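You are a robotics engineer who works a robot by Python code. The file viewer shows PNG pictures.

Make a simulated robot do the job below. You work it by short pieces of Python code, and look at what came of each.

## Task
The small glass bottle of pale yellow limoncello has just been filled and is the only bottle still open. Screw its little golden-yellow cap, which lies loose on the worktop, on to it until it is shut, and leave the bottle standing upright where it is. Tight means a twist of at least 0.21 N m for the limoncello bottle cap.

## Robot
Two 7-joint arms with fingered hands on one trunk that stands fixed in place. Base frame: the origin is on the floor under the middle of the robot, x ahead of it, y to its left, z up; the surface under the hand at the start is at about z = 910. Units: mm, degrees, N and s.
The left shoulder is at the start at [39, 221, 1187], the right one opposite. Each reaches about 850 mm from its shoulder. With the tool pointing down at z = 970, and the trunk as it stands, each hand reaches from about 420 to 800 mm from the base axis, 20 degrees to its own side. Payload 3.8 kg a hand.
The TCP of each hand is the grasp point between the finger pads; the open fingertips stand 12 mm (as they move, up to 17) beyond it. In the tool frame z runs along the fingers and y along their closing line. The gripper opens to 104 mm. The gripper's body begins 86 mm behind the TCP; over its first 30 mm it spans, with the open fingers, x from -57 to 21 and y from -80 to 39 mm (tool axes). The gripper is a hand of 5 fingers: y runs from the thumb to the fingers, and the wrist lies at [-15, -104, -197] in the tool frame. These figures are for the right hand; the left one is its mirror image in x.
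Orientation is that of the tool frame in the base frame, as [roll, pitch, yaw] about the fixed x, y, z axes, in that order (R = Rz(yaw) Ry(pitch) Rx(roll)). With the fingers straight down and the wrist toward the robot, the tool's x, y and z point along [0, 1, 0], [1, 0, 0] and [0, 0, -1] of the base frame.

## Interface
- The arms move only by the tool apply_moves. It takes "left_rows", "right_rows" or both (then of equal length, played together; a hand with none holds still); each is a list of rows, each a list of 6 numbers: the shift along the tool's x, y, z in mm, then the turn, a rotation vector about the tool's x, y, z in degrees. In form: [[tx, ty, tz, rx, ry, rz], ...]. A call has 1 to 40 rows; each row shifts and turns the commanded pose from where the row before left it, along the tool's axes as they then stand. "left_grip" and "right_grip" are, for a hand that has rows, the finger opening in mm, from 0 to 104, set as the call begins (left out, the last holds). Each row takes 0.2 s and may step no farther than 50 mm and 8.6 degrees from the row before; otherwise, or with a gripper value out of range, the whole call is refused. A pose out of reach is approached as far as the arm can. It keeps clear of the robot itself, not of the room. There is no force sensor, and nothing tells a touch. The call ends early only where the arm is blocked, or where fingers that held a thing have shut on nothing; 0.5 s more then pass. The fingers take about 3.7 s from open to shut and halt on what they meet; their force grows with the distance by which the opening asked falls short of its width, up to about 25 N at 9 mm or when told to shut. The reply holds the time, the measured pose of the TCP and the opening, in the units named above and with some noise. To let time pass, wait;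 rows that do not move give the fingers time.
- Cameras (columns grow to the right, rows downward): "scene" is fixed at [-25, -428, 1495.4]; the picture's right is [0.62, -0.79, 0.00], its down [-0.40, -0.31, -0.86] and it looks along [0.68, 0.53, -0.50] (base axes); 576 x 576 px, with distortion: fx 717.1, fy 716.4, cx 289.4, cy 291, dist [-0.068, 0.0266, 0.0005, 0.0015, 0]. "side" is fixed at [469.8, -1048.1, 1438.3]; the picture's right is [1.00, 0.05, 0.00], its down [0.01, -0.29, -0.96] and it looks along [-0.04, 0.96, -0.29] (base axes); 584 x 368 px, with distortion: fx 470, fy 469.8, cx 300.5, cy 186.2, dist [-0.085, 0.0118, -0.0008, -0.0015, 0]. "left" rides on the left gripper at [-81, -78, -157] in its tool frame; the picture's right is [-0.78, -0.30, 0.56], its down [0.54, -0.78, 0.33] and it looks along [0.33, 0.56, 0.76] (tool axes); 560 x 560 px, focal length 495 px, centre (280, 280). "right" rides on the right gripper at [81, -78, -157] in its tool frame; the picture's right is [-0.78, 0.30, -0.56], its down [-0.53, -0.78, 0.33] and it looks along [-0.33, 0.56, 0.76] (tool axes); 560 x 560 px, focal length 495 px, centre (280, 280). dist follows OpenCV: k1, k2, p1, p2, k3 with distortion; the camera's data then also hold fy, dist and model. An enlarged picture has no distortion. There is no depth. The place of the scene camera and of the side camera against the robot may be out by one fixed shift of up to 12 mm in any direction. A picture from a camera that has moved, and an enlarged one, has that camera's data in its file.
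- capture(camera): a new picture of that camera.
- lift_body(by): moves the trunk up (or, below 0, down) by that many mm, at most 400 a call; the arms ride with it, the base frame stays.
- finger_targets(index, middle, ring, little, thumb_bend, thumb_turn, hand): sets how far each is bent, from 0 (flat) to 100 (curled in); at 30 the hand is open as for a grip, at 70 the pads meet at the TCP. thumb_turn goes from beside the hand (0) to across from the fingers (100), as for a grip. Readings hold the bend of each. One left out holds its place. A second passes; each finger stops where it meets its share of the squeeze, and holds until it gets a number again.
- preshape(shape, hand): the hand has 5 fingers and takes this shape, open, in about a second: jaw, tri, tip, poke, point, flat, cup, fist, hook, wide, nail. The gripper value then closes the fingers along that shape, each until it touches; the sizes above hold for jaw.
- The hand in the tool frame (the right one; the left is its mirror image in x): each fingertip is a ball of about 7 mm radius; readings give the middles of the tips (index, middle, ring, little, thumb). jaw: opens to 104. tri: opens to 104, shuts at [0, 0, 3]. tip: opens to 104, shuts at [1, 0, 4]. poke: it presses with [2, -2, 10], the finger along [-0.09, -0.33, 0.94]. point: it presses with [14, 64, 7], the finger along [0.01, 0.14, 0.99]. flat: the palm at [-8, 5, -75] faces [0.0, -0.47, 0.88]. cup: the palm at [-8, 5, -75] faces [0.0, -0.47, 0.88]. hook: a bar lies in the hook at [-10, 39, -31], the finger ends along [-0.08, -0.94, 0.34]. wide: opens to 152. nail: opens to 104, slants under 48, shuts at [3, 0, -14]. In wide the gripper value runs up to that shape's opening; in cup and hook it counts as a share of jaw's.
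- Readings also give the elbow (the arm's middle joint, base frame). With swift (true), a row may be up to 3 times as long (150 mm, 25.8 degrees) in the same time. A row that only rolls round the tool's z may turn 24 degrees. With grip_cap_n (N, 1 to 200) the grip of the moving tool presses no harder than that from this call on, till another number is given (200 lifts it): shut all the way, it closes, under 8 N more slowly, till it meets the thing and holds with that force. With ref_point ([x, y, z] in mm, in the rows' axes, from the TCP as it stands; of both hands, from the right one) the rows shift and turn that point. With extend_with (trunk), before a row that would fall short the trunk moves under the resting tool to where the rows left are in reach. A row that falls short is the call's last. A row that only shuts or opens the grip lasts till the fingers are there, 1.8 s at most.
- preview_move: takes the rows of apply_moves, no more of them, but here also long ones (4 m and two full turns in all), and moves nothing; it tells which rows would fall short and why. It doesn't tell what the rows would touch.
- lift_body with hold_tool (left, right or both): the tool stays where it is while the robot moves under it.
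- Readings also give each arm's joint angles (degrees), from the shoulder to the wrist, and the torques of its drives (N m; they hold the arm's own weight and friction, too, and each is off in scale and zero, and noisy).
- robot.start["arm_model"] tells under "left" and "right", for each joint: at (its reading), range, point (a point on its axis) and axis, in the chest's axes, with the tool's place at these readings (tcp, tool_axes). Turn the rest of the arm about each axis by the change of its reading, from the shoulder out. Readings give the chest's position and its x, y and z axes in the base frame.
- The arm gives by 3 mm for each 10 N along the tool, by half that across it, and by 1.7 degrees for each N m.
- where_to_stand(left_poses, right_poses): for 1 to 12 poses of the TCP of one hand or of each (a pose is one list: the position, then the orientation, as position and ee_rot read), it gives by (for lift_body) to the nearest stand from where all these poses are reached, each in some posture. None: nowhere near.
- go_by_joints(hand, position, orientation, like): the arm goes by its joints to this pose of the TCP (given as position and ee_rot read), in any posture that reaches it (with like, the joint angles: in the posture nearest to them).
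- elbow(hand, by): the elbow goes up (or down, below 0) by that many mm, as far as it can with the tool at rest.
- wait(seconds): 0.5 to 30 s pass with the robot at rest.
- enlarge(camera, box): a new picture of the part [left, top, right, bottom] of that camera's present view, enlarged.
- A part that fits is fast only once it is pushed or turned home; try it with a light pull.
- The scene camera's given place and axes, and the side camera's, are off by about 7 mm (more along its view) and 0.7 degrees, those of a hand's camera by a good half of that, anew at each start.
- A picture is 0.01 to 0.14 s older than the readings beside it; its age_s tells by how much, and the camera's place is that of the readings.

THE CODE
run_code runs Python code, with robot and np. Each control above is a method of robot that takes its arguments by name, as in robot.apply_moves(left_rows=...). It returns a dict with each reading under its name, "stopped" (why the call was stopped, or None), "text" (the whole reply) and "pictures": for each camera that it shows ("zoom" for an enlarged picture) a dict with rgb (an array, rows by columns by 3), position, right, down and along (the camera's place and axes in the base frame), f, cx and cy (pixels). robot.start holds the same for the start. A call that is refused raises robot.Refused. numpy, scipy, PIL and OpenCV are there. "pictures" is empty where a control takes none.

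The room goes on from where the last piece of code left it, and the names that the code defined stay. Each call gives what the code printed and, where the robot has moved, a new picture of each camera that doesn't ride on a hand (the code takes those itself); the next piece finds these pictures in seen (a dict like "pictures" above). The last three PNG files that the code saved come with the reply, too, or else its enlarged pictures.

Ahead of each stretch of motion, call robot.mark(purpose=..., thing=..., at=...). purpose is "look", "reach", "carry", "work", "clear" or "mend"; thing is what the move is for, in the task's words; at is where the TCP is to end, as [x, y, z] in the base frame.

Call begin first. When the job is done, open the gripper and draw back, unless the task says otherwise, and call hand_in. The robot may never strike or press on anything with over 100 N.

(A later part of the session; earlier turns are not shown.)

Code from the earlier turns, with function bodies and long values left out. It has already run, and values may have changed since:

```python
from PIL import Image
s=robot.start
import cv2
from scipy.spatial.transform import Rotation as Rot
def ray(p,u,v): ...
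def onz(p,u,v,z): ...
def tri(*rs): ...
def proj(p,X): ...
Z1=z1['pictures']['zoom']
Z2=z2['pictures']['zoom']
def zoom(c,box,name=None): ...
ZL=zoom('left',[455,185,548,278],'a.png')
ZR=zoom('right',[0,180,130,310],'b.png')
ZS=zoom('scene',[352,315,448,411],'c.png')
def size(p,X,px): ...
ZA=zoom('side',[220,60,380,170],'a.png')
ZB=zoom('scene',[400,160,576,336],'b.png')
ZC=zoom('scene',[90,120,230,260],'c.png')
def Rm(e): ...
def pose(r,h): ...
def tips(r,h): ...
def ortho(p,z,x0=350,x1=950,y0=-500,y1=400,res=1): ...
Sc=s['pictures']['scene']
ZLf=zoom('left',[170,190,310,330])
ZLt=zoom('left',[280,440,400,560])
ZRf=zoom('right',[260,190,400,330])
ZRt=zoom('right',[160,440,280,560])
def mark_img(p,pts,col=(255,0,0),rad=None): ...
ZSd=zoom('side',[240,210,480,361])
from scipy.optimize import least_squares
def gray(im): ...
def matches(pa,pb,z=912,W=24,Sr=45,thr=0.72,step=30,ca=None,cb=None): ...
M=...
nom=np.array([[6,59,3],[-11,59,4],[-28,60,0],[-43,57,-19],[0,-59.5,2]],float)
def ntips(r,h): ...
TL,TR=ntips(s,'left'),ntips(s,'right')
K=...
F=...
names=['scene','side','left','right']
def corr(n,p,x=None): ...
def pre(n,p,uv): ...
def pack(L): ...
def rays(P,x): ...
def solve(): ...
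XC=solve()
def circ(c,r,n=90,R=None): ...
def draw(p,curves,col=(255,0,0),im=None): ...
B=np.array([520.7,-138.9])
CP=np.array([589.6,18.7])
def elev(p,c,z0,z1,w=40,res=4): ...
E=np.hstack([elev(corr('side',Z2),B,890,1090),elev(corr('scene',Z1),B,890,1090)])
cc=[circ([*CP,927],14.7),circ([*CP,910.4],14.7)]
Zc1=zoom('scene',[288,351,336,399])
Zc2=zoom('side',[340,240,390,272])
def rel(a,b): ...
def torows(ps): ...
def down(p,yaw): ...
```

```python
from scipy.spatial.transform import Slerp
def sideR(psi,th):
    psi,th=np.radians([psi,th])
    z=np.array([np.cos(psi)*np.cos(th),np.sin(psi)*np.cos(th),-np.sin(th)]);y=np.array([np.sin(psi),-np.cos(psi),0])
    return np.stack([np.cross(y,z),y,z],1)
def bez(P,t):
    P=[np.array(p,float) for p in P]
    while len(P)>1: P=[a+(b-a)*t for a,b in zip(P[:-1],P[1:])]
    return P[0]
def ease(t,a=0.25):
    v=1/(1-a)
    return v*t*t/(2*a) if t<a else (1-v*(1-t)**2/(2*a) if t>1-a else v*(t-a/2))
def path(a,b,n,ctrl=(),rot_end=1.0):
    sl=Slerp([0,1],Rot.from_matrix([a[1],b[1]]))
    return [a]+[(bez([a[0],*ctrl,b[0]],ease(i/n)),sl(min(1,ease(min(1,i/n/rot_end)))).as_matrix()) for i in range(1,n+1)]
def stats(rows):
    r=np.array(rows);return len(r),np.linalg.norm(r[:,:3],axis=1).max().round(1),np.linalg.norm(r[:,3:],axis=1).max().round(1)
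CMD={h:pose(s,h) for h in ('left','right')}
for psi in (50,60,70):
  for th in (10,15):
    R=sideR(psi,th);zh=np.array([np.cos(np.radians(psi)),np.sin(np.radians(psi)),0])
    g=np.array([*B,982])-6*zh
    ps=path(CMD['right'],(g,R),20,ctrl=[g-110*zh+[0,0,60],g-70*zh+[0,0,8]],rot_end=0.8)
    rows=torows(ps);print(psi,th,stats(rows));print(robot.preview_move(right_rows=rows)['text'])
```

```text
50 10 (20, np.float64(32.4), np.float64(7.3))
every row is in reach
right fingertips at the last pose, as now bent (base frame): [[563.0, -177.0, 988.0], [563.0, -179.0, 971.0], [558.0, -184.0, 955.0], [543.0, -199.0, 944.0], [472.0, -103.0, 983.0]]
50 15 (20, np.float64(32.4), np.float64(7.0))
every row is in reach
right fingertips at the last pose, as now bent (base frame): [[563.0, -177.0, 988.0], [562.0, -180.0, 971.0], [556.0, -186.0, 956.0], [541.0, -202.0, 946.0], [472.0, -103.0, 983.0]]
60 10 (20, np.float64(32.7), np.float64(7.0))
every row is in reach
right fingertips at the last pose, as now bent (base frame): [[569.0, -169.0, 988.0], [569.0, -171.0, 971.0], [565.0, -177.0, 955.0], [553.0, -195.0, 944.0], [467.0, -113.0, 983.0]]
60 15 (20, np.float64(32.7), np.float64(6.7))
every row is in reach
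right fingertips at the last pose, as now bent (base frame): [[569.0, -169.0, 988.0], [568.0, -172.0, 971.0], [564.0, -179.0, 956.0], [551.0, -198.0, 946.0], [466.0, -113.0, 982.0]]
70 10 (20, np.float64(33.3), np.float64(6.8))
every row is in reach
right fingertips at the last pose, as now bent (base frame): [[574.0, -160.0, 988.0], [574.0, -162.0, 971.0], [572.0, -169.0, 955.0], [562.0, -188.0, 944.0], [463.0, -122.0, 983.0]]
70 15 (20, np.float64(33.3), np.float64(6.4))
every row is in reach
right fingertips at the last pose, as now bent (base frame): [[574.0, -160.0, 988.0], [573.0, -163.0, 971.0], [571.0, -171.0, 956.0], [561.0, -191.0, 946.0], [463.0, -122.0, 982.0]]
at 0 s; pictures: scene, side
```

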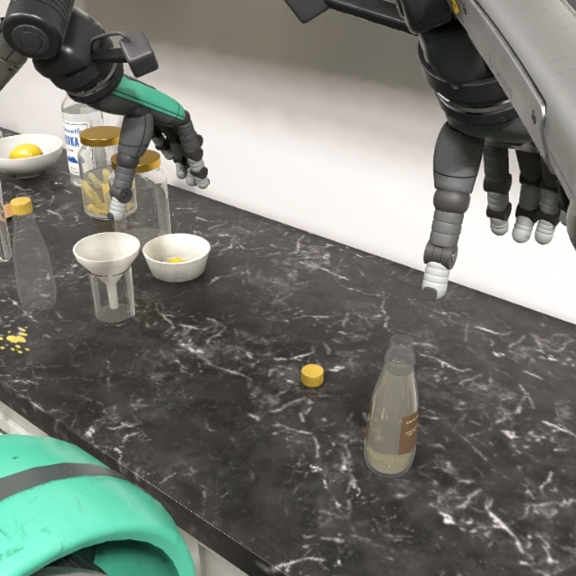

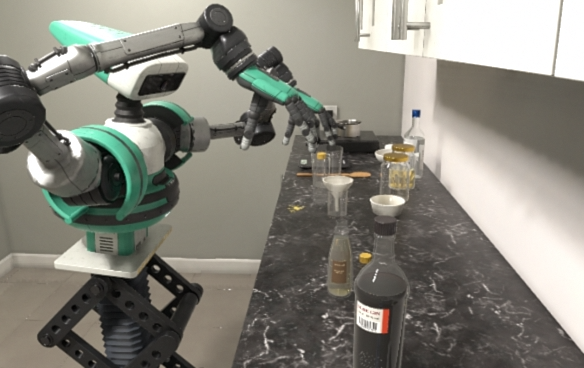

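```python
def show(r,hs=('left','right')):
    print('clock',r['clock'],'stopped',r['stopped'],'chest',r['chest position'])
    for h in hs:
        for k in ('position','ee_rot','gripper_width','bend','fingertips','joint angles','joint torques','elbow'):
            print(' ',h,k,np.array(r[h+'_'+k]).tolist())
robot.mark(purpose='reach',thing='limoncello bottle cap',at=[590,17,931])
r=robot.preshape(shape='tri',hand='left');show(r,['left'])
YG=105
R=Rm([180,0,YG]);g=np.array([*CP,965])-R@[2,0,0]
ps=path(CMD['left'],(g,R),12,ctrl=[g+[0,0,130]]);rows=torows(ps);print(stats(rows))
print(robot.preview_move(left_rows=rows+[[0,0,35,0,0,0]])['text'])
```

```text
clock 0.9 stopped None chest [-1.6, -0.2, 1189.9]
  left position [446.3, 123.8, 1190.0]
  left ee_rot [180.0, 0.0, 90.0]
  left gripper_width 102.0
  left bend [31.0, 30.0, 92.0, 92.0, 30.0, 97.0]
  left fingertips [[-8.3, 57.8, 2.8], [9.4, 58.8, 4.1], [25.7, -7.9, -50.2], [36.0, -9.6, -54.7], [0.2, -59.1, 1.9]]
  left joint angles [89.3, 38.8, -45.7, 117.7, 65.1, -115.2, 60.2]
  left joint torques [13.67, 0.12, 7.06, -1.12, -0.67, 0.38, 0.15]
  left elbow [280.6, 388.1, 1180.0]
(12, np.float64(38.5), np.float64(1.7))
every row is in reach
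left fingertips at the last pose, as now bent (base frame): [[648.0, 25.0, 927.0], [645.0, 41.0, 926.0], [576.0, 39.0, 980.0], [571.0, 49.0, 986.0], [533.0, 2.0, 928.0]]
at 1 s; pictures: scene, side
```

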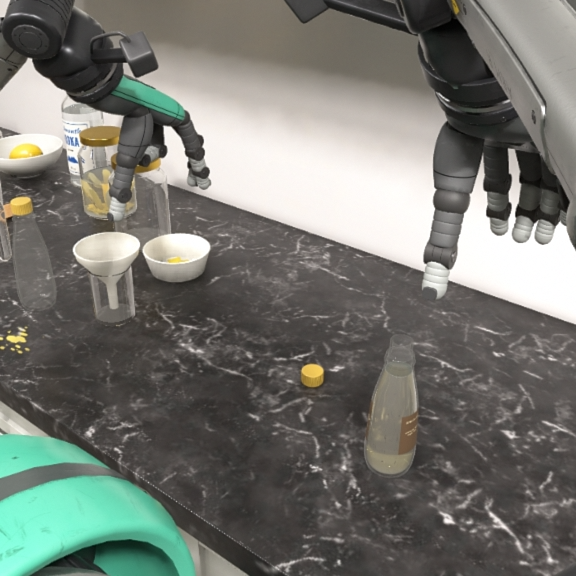

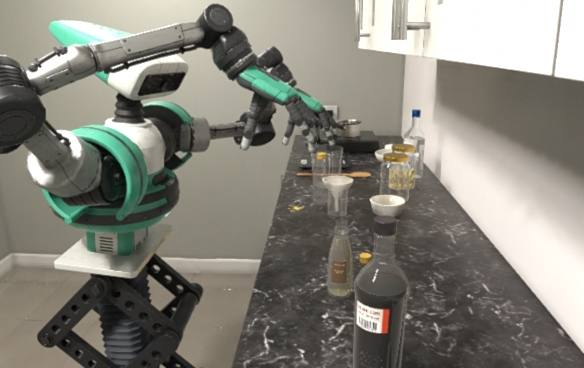

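```python
def go(left=None,right=None,**kw):
    a={}
    if left: a['left_rows']=torows(left)
    if right: a['right_rows']=torows(right)
    r=robot.apply_moves(**a,**kw)
    if left: CMD['left']=left[-1]
    if right: CMD['right']=right[-1]
    if r['stopped']: print('STOPPED',r['text'])
    return r
YG=75
R=Rm([180,0,YG]);g=np.array([*CP,962])-R@[0.5,0,0]
ps=path(CMD['left'],(g,R),12,ctrl=[g+[0,0,130]]);rows=torows(ps)
pv=robot.preview_move(left_rows=rows+[[0,0,35,0,0,0]])['text'];print(pv)
if pv.startswith('every'):
    robot.mark(purpose='reach',thing='limoncello bottle cap',at=[589.5,18.2,929])
    r=go(left=ps,left_grip=48);show(r,['left'])
    r1=r
    L1=robot.capture(camera='left')['pictures']['left']
    cc=[circ([*CP,926.6],14.4),circ([*CP,910.4],14.4)]
    Image.fromarray(draw(corr('left',L1),cc)).save('l1.png')
    u,v=proj(corr('left',L1),[*CP,935])[0]
    L1z=zoom('left',[u-80,v-80,u+80,v+80]);Image.fromarray(draw(corr('left',L1z),cc)).save('l1z.png')
    S1z=zoom('scene',[264,310,360,406]);Image.fromarray(mark_img(corr('scene',S1z),tips(r,'left'),rad=7)).save('s1z.png')
```

```text
every row is in reach
left fingertips at the last pose, as now bent (base frame): [[643.0, -4.0, 924.0], [649.0, 12.0, 923.0], [588.0, 45.0, 977.0], [589.0, 56.0, 983.0], [532.0, 34.0, 925.0]]
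clock 3.9 stopped None chest [-1.6, -0.3, 1190.0]
  left position [589.4, 18.6, 962.4]
  left ee_rot [-180.0, 0.3, 74.8]
  left gripper_width 47.6
  left bend [52.0, 52.0, 95.0, 96.0, 51.0, 100.0]
  left fingertips [[-9.3, 31.1, 3.5], [8.7, 30.8, 2.8], [24.6, -7.3, -55.4], [35.5, -7.6, -62.1], [-0.1, -31.9, 2.6]]
  left joint angles [78.6, 26.7, -72.6, 89.8, 48.5, -72.6, 46.5]
  left joint torques [17.17, -0.32, 9.28, 1.93, -0.58, 0.48, 0.21]
  left elbow [304.8, 327.9, 1112.5]
at 4 s; pictures: scene, side, l1.png, l1z.png, s1z.png
```

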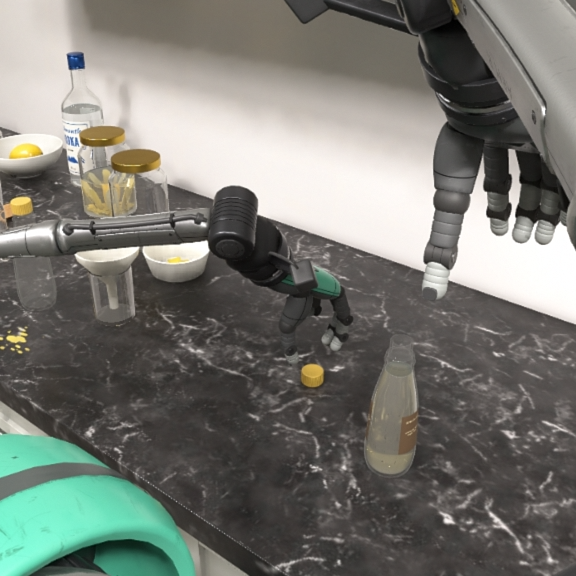

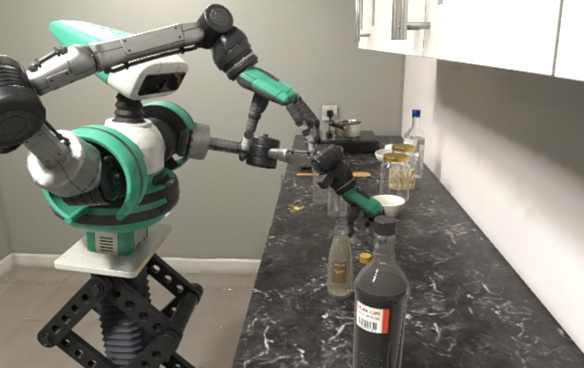

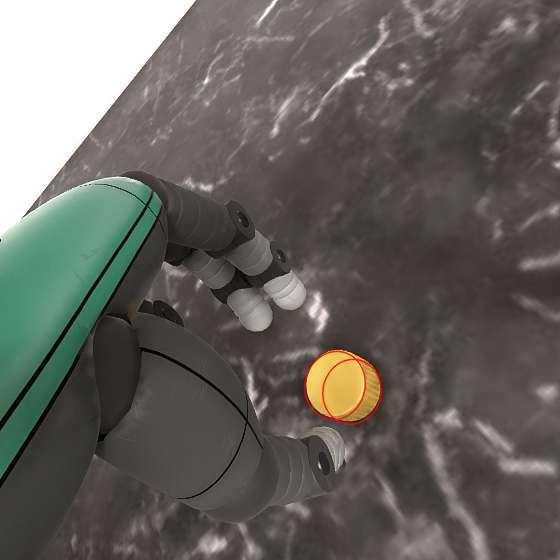

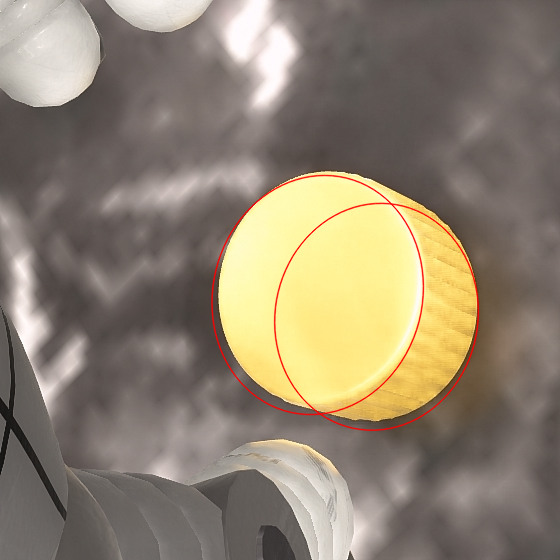

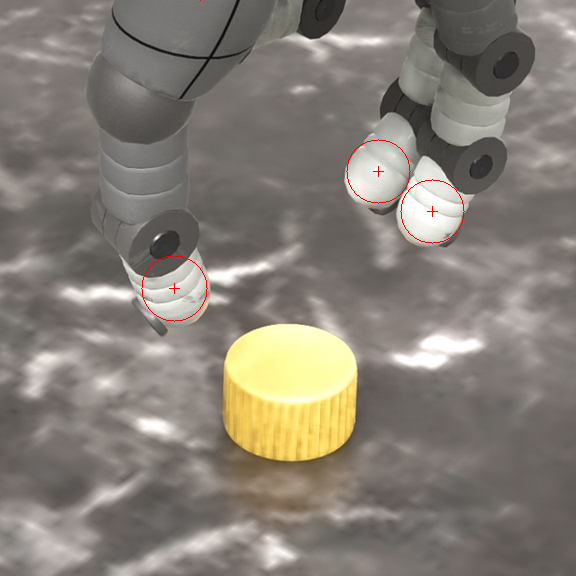

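```python
X,e=tri(ray(corr('left',L1z),320,288),ray(corr('scene',S1z),290,362));print(X,e)
CP=(CP+X[:2])/2
R=Rm([180,0,YG]);g=np.array([*CP,923.3])-R@[-0.2,-0.8,0]
r=go(left=path(CMD['left'],(g,R),5));print(r['left_position'],r['left_ee_rot'])
r=robot.apply_moves(left_rows=[[0]*6],left_grip=0,grip_cap_n=14);show(r,['left'])
u,v=proj(corr('left',robot.capture(camera='left')['pictures']['left']),[*CP,922])[0]
cc=[circ([*CP,926.6],14.4),circ([*CP,910.4],14.4)]
L2z=zoom('left',[u-80,v-80,u+80,v+80]);Image.fromarray(draw(corr('left',L2z),cc)).save('l2z.png')
S2z=zoom('scene',[280,335,344,399],'s2z.png');D2z=zoom('side',[335,235,395,273],'d2z.png')
```

```text
[588.7  17.6 927.7] [0.1, 0.1]
[590.9, 18.2, 923.8] [-179.9, 0.4, 74.9]
clock 7.2 stopped None chest [-1.6, -0.3, 1190.0]
  left position [590.8, 18.2, 924.2]
  left ee_rot [-180.0, 0.3, 74.9]
  left gripper_width 19.1
  left bend [64.0, 62.0, 99.0, 100.0, 61.0, 100.0]
  left fingertips [[-8.9, 13.5, 3.5], [9.5, 17.6, 4.1], [24.2, -7.7, -61.3], [35.8, -7.4, -67.4], [-0.5, -19.7, 3.9]]
  left joint angles [75.2, 26.2, -74.0, 88.3, 45.2, -69.1, 47.2]
  left joint torques [17.18, -0.34, 8.6, 1.86, -0.51, 0.44, 0.16]
  left elbow [296.9, 324.8, 1094.0]
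at 7 s; pictures: scene, side, l2z.png, s2z.png, d2z.png
```

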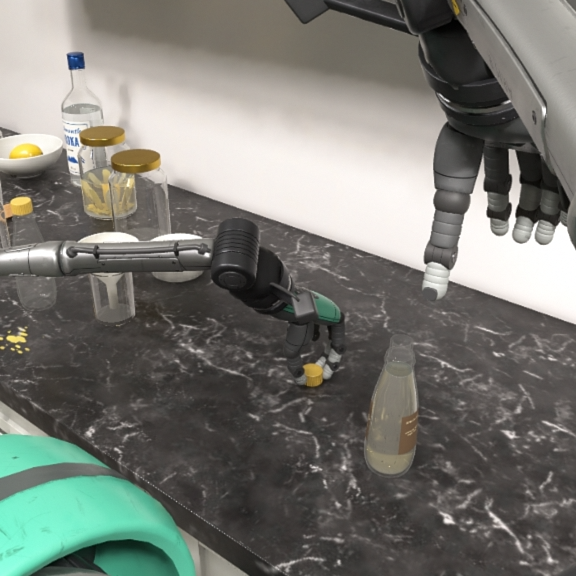

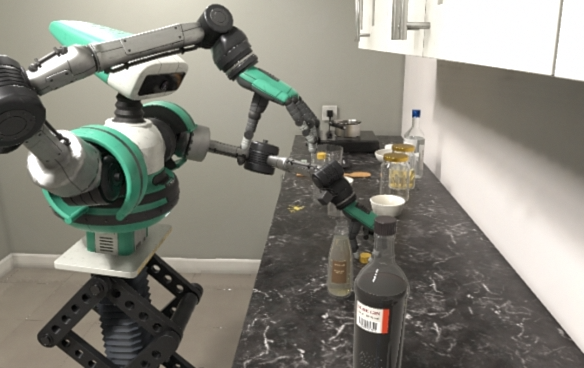

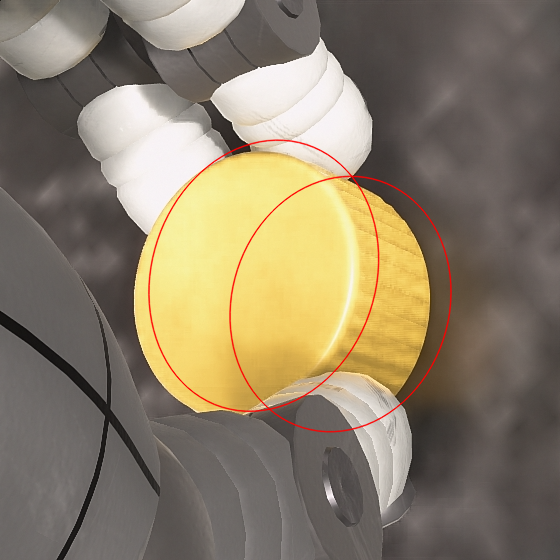

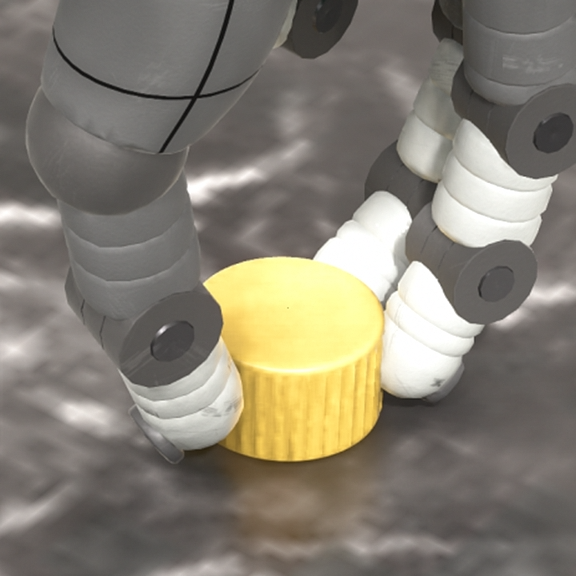

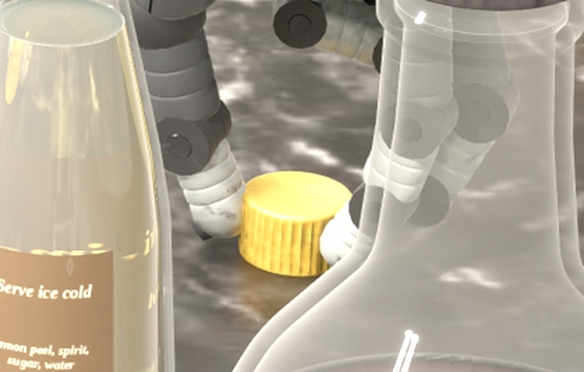

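```python
r2=r
psi,th=60,12
R=sideR(psi,th);zh=np.array([np.cos(np.radians(psi)),np.sin(np.radians(psi)),0])
g=np.array([B[0]-0.4,B[1]-0.4,980])-1*zh
ps=path(CMD['right'],(g,R),19,ctrl=[g-120*zh+[0,0,60],g-80*zh+[0,0,8]],rot_end=0.8)
rows=torows(ps);print(stats(rows))
pts=np.vstack([nom,[[81,-78,-157],[-8,5,-75],[0,-55,-50],[10,45,-50],[-50,45,-60]]])
cl=[]
for p,Q in ps:
    W=p+pts@Q.T
    d=np.hypot(np.maximum(0,np.linalg.norm(W[:,:2]-B,axis=1)-28),np.maximum(0,W[:,2]-1079));cl.append((d.min(),W[:,2].min()))
print(np.array(cl).T)
pv=robot.preview_move(right_rows=rows)['text'];print(pv)
if pv.startswith('every') and min(c[0] for c in cl)>22:
    robot.mark(purpose='reach',thing='limoncello bottle',at=[float(v) for v in g])
    r=go(right=ps);show(r)
    R1=robot.capture(camera='right')['pictures']['right']
    bc=[circ([*B,1078.6],11.7),circ([*B,980],26),circ([*B,920],27.5)]
    Image.fromarray(draw(corr('right',R1),bc)).save('r1.png')
    D3=zoom('side',[250,200,410,305],'d3.png')
```

```text
(19, np.float64(35.3), np.float64(7.3))
[[ 198.1  193.8  181.6  162.5  138.6  112.6   91.4   77.8   71.7   68.2   64.2   59.5   54.2   48.    41.3   35.5   32.2   31.    30.9   30.9]
 [1255.  1250.2 1236.3 1213.5 1182.9 1148.  1114.3 1083.9 1057.1 1033.8 1011.7  991.7  974.8  961.8  952.5  946.8  944.1  942.7  942.1  941.9]]
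every row is in reach
right fingertips at the last pose, as now bent (base frame): [[571.0, -165.0, 986.0], [571.0, -168.0, 969.0], [567.0, -174.0, 953.0], [555.0, -192.0, 943.0], [469.0, -109.0, 980.0]]
clock 11.5 stopped None chest [-1.8, -0.2, 1190.2]
  left position [590.7, 18.6, 924.0]
  left ee_rot [-180.0, 0.4, 74.9]
  left gripper_width 20.0
  left bend [64.0, 63.0, 100.0, 100.0, 61.0, 100.0]
  left fingertips [[-8.9, 13.5, 3.5], [9.5, 17.6, 4.1], [24.4, -3.5, -66.3], [36.4, -5.4, -70.2], [-0.2, -18.9, 2.4]]
  left joint angles [75.1, 26.3, -74.0, 88.3, 45.2, -69.0, 47.2]
  left joint torques [16.49, -0.52, 8.4, 1.56, -0.49, 0.42, 0.1]
  left elbow [299.3, 323.8, 1096.9]
  right position [517.4, -138.9, 980.7]
  right ee_rot [-179.1, -77.8, 59.4]
  right gripper_width 103.6
  right bend [30.0, 30.0, 30.0, 30.0, 30.0, 97.0]
  right fingertips [[6.2, 58.6, 2.7], [-11.0, 59.0, 4.4], [-27.8, 58.6, -0.1], [-43.4, 56.8, -18.5], [0.3, -59.0, 1.8]]
  right joint angles [-3.6, 21.9, -2.6, 124.0, -143.1, 32.0, -110.6]
  right joint torques [6.03, 3.02, 2.02, 8.21, 0.04, -1.1, -0.06]
  right elbow [24.0, -332.3, 914.2]
at 12 s; pictures: scene, side, r1.png, d3.png
```

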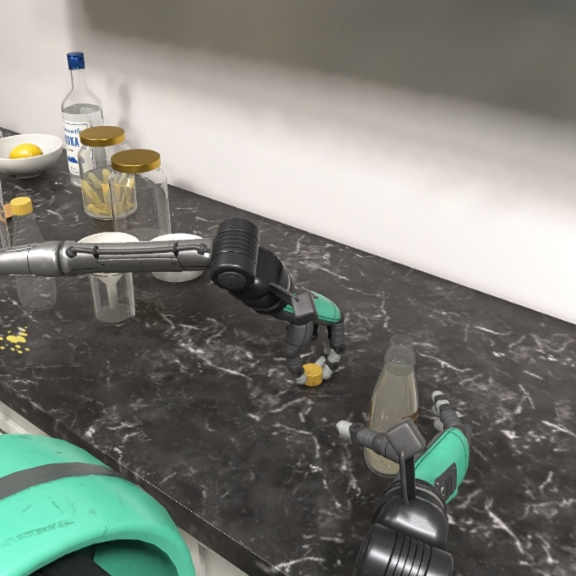

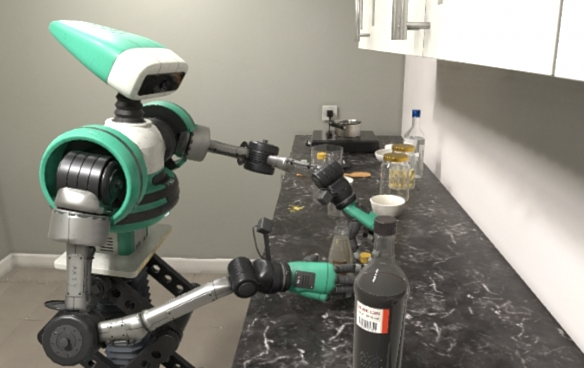

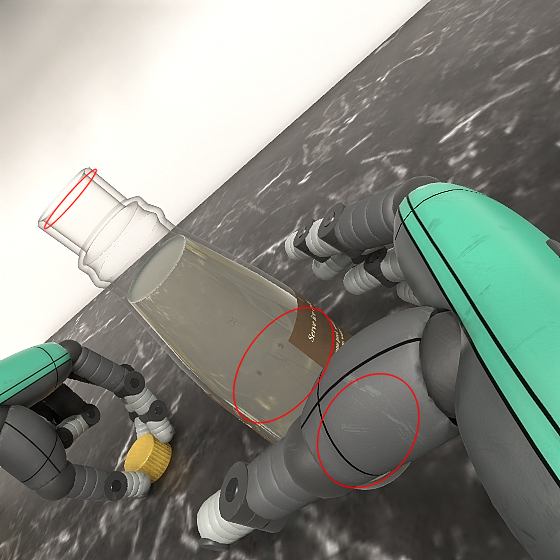

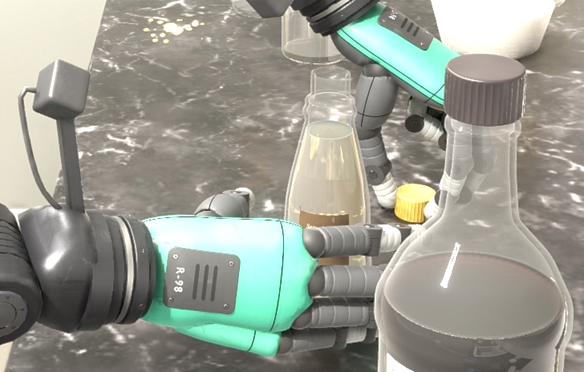

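```python
r3=r
Sb0=zoom('scene',[352,315,448,411]);Db0=zoom('side',[292,205,388,265])
r=robot.apply_moves(right_rows=[[0,1.2,0,0,0,0],[0,1.2,0,0,0,0]]+[[0]*6]*10,right_grip=0,grip_cap_n=22)
CMD['right']=(CMD['right'][0]+CMD['right'][1]@[0,2.4,0],CMD['right'][1])
show(r);r4=r
R2=robot.capture(camera='right')['pictures']['right']
Image.fromarray(draw(corr('right',R2),bc)).save('r2.png')
Sb1=zoom('scene',[352,315,448,411]);Db1=zoom('side',[292,205,388,265])
Image.fromarray(np.hstack([draw(corr('scene',p),bc[:1]) for p in (Sb0,Sb1)])).save('sb.png')
Image.fromarray(np.hstack([draw(corr('side',p),bc[:1]) for p in (Db0,Db1)])).save('db.png')
```

```text
clock 14.4 stopped None chest [-1.6, -0.3, 1189.9]
  left position [590.7, 18.6, 923.9]
  left ee_rot [-180.0, 0.4, 74.9]
  left gripper_width 20.2
  left bend [64.0, 63.0, 100.0, 100.0, 61.0, 100.0]
  left fingertips [[-8.9, 13.5, 3.5], [9.5, 17.6, 4.1], [24.4, -3.5, -66.3], [36.4, -5.4, -70.2], [-0.2, -18.9, 2.4]]
  left joint angles [75.1, 26.3, -74.0, 88.4, 45.2, -69.0, 47.2]
  left joint torques [16.52, -0.5, 8.5, 1.83, -0.49, 0.4, 0.14]
  left elbow [299.3, 323.8, 1096.9]
  right position [521.3, -141.7, 980.3]
  right ee_rot [-179.1, -77.8, 59.4]
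  right gripper_width 41.9
  right bend [55.0, 54.0, 54.0, 59.0, 55.0, 100.0]
  right fingertips [[5.7, 26.4, 3.5], [-11.2, 28.1, 4.0], [-27.8, 29.0, 0.4], [-41.7, 24.5, -12.4], [-0.3, -32.7, 2.8]]
  right joint angles [-3.4, 21.2, -2.0, 123.6, -142.0, 32.4, -112.1]
  right joint torques [6.28, 3.82, 1.73, 7.9, 0.1, -1.12, -0.07]
  right elbow [26.5, -324.1, 913.1]
at 14 s; pictures: scene, side, r2.png, sb.png, db.png
```

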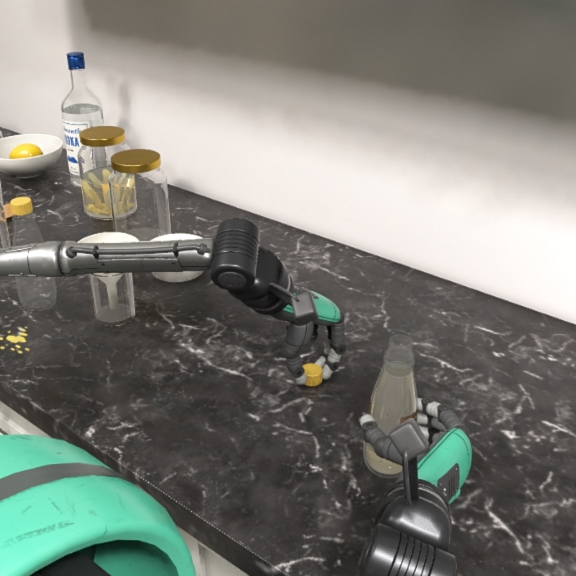

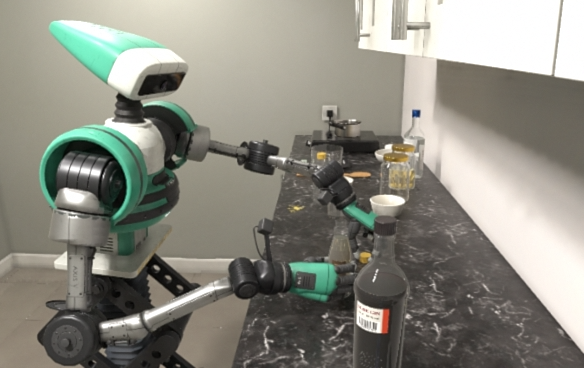

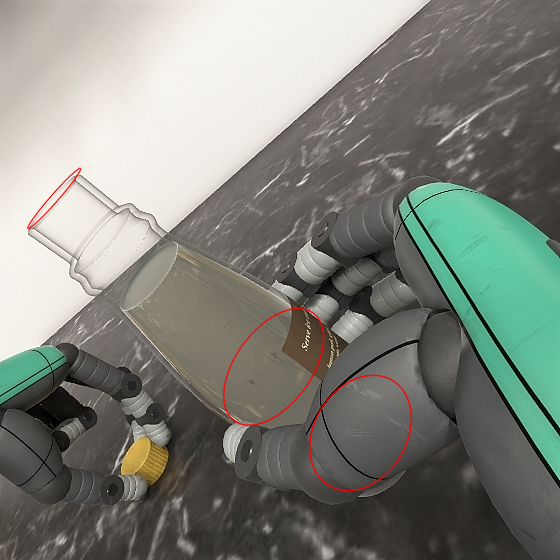

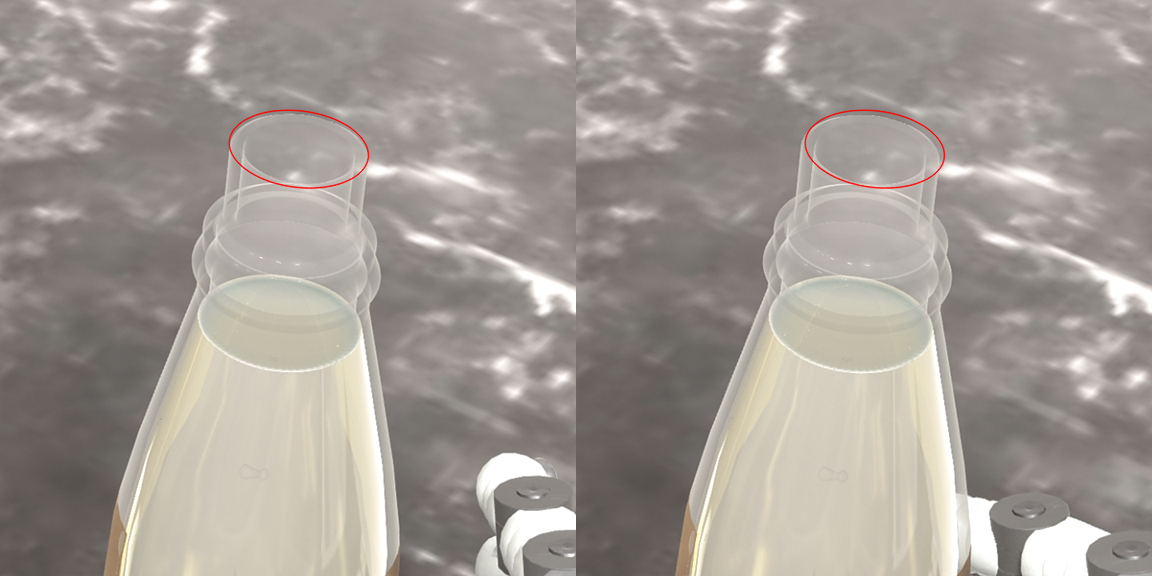

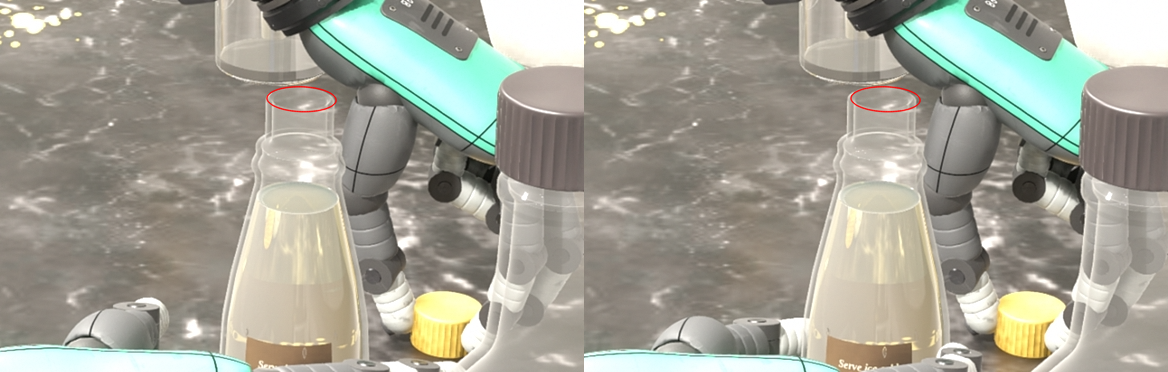

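```python
Xm,e=tri(ray(corr('scene',Sb1),294,151),ray(corr('side',Db1),298,99));print('mouth',Xm,e)
p,Q=pose(r2,'left');ct=Q.T@(onz(corr('left',L2z),246,283,927)-p);print('cap top in tool',ct)
B=Xm[:2]
off=np.array([1.0,-1.0,0])
Y0=130
R=Rm([180,0,Y0]);g=np.array([*B,1100])-R@off
a=CMD['left']
ps=path(a,(g,R),15,ctrl=[a[0]+[0,0,170],g+[25,55,40]]);rows=torows(ps);print(stats(rows))
print(np.array([[np.linalg.norm(p[:2]-B),p[2]] for p,_ in ps]).T)
pv=robot.preview_move(left_rows=rows+[[0,0,20,0,0,0]]+[[0,0,0.1,0,0,10]]*18)['text'];print(pv)
pv=robot.preview_move(left_rows=rows+[[0,0,20,0,0,0]])['text'];print(pv)
if pv.startswith('every'):
    robot.mark(purpose='carry',thing='limoncello bottle cap',at=[float(g[0]),float(g[1]),1081.])
    r=go(left=ps);show(r);r5=r
    def views(tag,z=1082):
        V={}
        for c,hw,hh in (('right',90,90),('left',80,80),('scene',48,48),('side',48,30)):
            p=robot.capture(camera=c)['pictures'][c];u,v=proj(corr(c,p),[*B,z])[0]
            u=max(u,hw)
            V[c]=corr(c,zoom(c,[u-hw,v-hh,u+hw,v+hh]))
        im=np.zeros((1136,1160,3),np.uint8)
        for c,(y,x) in dict(right=(0,0),left=(0,576),scene=(560,0),side=(560,576)).items():
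            a=V[c]['rgb'];im[y:y+a.shape[0],x:x+a.shape[1]]=a
        Image.fromarray(im).save(tag+'.png');return V
    V5=views('v5')
```

```text
mouth [ 519.8 -138.6 1078.4] [0.0, 0.0]
cap top in tool [ 1.1 -2.1 -2.8]
(15, np.float64(33.9), np.float64(4.9))
[[ 171.7  171.7  171.   168.1  161.   149.5  135.   118.    99.2   79.3   59.    39.    21.4    9.5    3.     1.4]
 [ 923.3  929.3  946.7  973.5 1006.7 1037.2 1062.4 1082.3 1097.2 1107.2 1112.5 1113.1 1109.8 1105.1 1101.4 1100. ]]
left hand would fall short: row 33, 34 (row 33: joint 2 at its end (1 is at the shoulder); short by 2.0 mm and 7.0 degrees; no clear posture reaches the last pose from here; it does with the tool turned by [-3.0, -30.0, 0.0] degrees about the base axes; with extend_with the robot looks for a place from which the rows are in reach)
left fingertips at the last pose, as now bent (base frame): [[505.0, -140.0, 1074.0], [514.0, -156.0, 1074.0], [540.0, -155.0, 1144.0], [549.0, -163.0, 1148.0], [536.0, -126.0, 1076.0]]
every row is in reach
left fingertips at the last pose, as now bent (base frame): [[538.0, -136.0, 1076.0], [528.0, -121.0, 1076.0], [502.0, -122.0, 1146.0], [493.0, -114.0, 1150.0], [507.0, -151.0, 1078.0]]
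STOPPED clock: 16.1
left_position: [572.6, -21.4, 1068.1]
left_ee_rot: [-179.9, 0.2, 96.8]
left_gripper_width: 1.6
left_shape: tri
left_bend: [70.0, 69.0, 95.0, 96.0, 69.0, 100.0]
left_fingertips: [[-8.6, 5.1, 3.9], [9.6, 8.4, 4.1], [24.4, -7.2, -55.8], [36.4, -8.4, -61.7], [-0.1, -9.5, 2.5]]
left_joint angles: [89.9, 13.9, -69.8, 85.2, 46.7, -96.2, 68.1]
left_joint torques: [16.92, -0.91, 8.63, 0.46, -0.85, 0.15, 0.12]
left_elbow: [326.5, 262.3, 1167.1]
right_position: [521.5, -141.7, 980.5]
right_ee_rot: [-179.5, -77.8, 59.8]
right_gripper_width: 40.4
right_shape: jaw
right_bend: [55.0, 54.0, 54.0, 60.0, 55.0, 100.0]
right_fingertips: [[5.7, 26.4, 3.5], [-12.7, 28.5, 3.8], [-27.2, 27.8, -0.5], [-42.2, 22.0, -11.9], [-0.3, -32.7, 2.8]]
right_joint angles: [-3.4, 21.2, -2.1, 123.5, -142.0, 32.3, -112.2]
right_joint torques: [5.53, 3.66, 1.73, 7.5, 0.24, -1.1, -0.04]
right_elbow: [26.5, -324.1, 913.1]
left joints allow a turn about the tool's z of: [120.0, -70.0]
trunk travel left (down, up): [-263.0, 194.0]
chest position: [-1.8, -0.5, 1190.2]
chest axes: [[0.995, 0.0001, -0.0998], [-0.0001, 1.0, 0.0003], [0.0998, -0.0003, 0.995]]
stopped in row 7 (left hand): the held thing left the tool; the commanded pose is now the measured one
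clock 16.1 stopped stopped in row 7 (left hand): the held thing left the tool; the commanded pose is now the measured one chest [-1.8, -0.5, 1190.2]
  left position [572.6, -21.4, 1068.1]
  left ee_rot [-179.9, 0.2, 96.8]
  left gripper_width 1.6
  left bend [70.0, 69.0, 95.0, 96.0, 69.0, 100.0]
  left fingertips [[-8.6, 5.1, 3.9], [9.6, 8.4, 4.1], [24.4, -7.2, -55.8], [36.4, -8.4, -61.7], [-0.1, -9.5, 2.5]]
  left joint angles [89.9, 13.9, -69.8, 85.2, 46.7, -96.2, 68.1]
  left joint torques [16.92, -0.91, 8.63, 0.46, -0.85, 0.15, 0.12]
  left elbow [326.5, 262.3, 1167.1]
  right position [521.5, -141.7, 980.5]
  right ee_rot [-179.5, -77.8, 59.8]
  right gripper_width 40.4
  right bend [55.0, 54.0, 54.0, 60.0, 55.0, 100.0]
  right fingertips [[5.7, 26.4, 3.5], [-12.7, 28.5, 3.8], [-27.2, 27.8, -0.5], [-42.2, 22.0, -11.9], [-0.3, -32.7, 2.8]]
  right joint angles [-3.4, 21.2, -2.1, 123.5, -142.0, 32.3, -112.2]
  right joint torques [5.53, 3.66, 1.73, 7.5, 0.24, -1.1, -0.04]
  right elbow [26.5, -324.1, 913.1]
Traceback (most recent call last):
  File "code15", line 26, in <module>
    V5=views('v5')
  File "code15", line 21, in views
    V[c]=corr(c,zoom(c,[u-hw,v-hh,u+hw,v+hh]))
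                ~~~~^^^^^^^^^^^^^^^^^^^^^^^^^
  File "code3", line 3, in zoom
    p=robot.enlarge(camera=c,box=[int(round(b)) for b in box])['pictures']['zoom']
      ~~~~~~~~~~~~~^^^^^^^^^^^^^^^^^^^^^^^^^^^^^^^^^^^^^^^^^^^
Refused: 702 is not a number from 0 to 560
at 16 s; pictures: scene, side, 065_zoom.png
```

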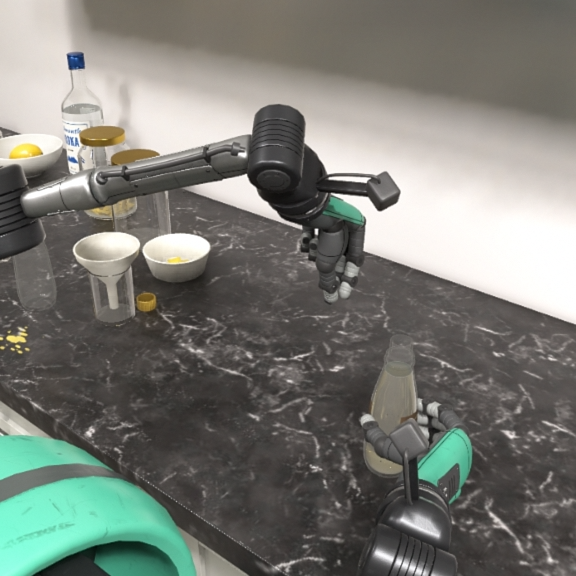

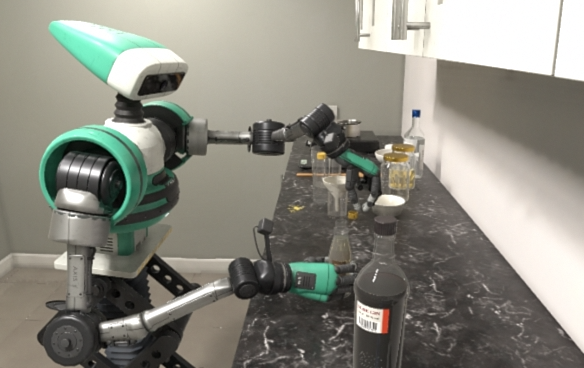

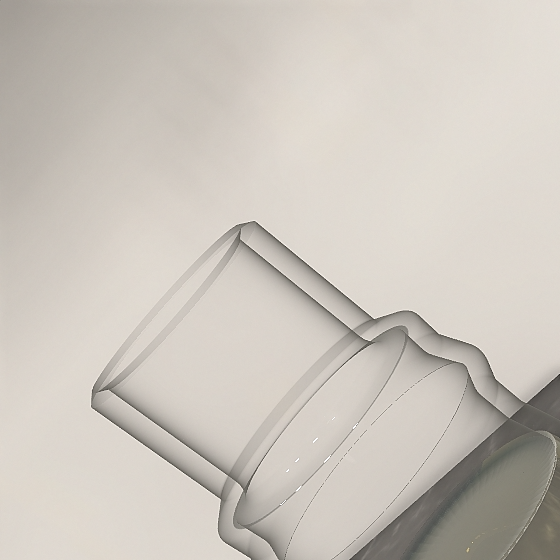

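```python
CMD['left']=pose(r5,'left')
p=robot.capture(camera='scene');print(p['clock'] if 'clock' in p else p['text']);Image.fromarray(p['pictures']['scene']['rgb']).save('sc.png')
S6=zoom('scene',[80,220,220,360],'s6.png');D6=zoom('side',[310,170,410,233],'d6.png')
```

```text
taken
at 16 s; pictures: sc.png, s6.png, d6.png
```

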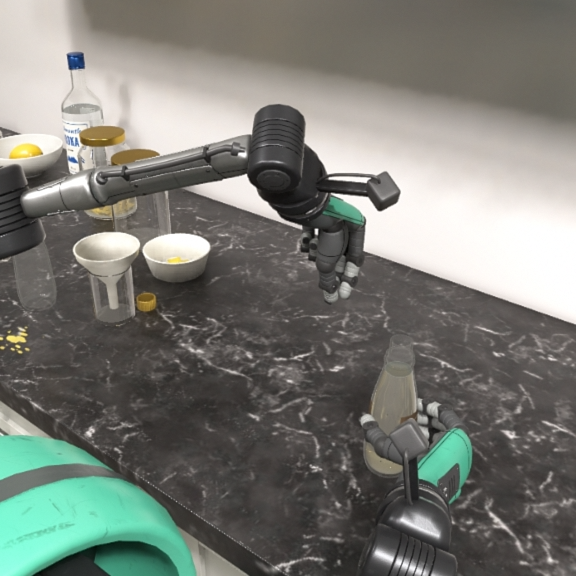

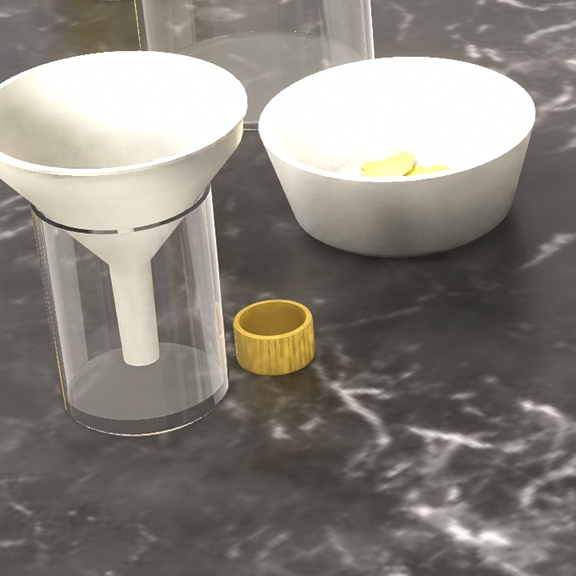

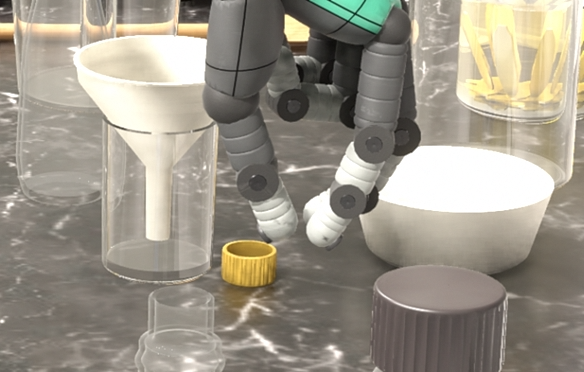

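```python
S6c,D6c=corr('scene',S6),corr('side',D6)
print('cap rim',tri(ray(S6c,273.5,318.5),ray(D6c,248.5,249)),onz(S6c,273.5,318.5,927))
print('glass base',tri(ray(S6c,147,388),ray(D6c,157,263)),onz(S6c,147,393,911),size(S6c,[540,350,915],166))
print('funnel top',tri(ray(S6c,115,113),ray(D6c,160,60)),size(S6c,[540,350,1020],264))
print('bowl top',tri(ray(S6c,397,118),ray(D6c,452,175)),size(S6c,[700,390,955],276))
print('empty bottle base',onz(corr('scene',Sc),38,299,911))
def look_at(p,X,w=30,res=8):
    X=np.array(X,float);d=X-p['position'];d/=np.linalg.norm(d);e=np.cross(d,[0,0,1]);e/=np.linalg.norm(e);f=np.cross(d,e)
    a=np.arange(-w,w,1/res);A,Bb=np.meshgrid(a,a)
    uv=proj(p,X+A.reshape(-1,1)*e+Bb.reshape(-1,1)*f).astype(np.float32)
    return cv2.remap(p['rgb'],uv[:,0].reshape(A.shape),uv[:,1].reshape(A.shape),cv2.INTER_CUBIC)
X=[588.7,17.8,920]
top=np.hstack([look_at(corr('side',p),X,res=6) for p in (Zc2,D2z,Db0,Db1)])
bot=np.hstack([look_at(corr('scene',S1z),X,res=6),look_at(corr('scene',S2z),X,res=6),look_at(corr('right',R1),X,res=6),look_at(corr('right',R2),X,res=6)])
Image.fromarray(np.vstack([top,bot])).save('hist.png')
now=robot.capture(camera='scene')['pictures']['scene']
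Image.fromarray(np.hstack([Sc['rgb'][180:370,0:240],now['rgb'][180:370,0:240]])).resize((1440,570),Image.BICUBIC).save('cmp.png')
S7=zoom('scene',[123,277,171,325],'s7.png')
```

```text
cap rim (array([578.7, 322.6, 927.5]), [0.0, 0.0]) [579.1 323.1 927. ]
glass base (array([531.1, 339.9, 912.8]), [0.4, 0.4]) [531.1 340.1 911. ] 61.257156164317955
funnel top (array([ 529.9,  336.2, 1027.6]), [0.3, 0.3]) 92.62770976162327
bowl top (array([691. , 370.1, 952.9]), [1.4, 1.4]) 112.30778395499854
empty bottle base [486.5 471.5 911. ]
at 16 s; pictures: hist.png, cmp.png, s7.png
```

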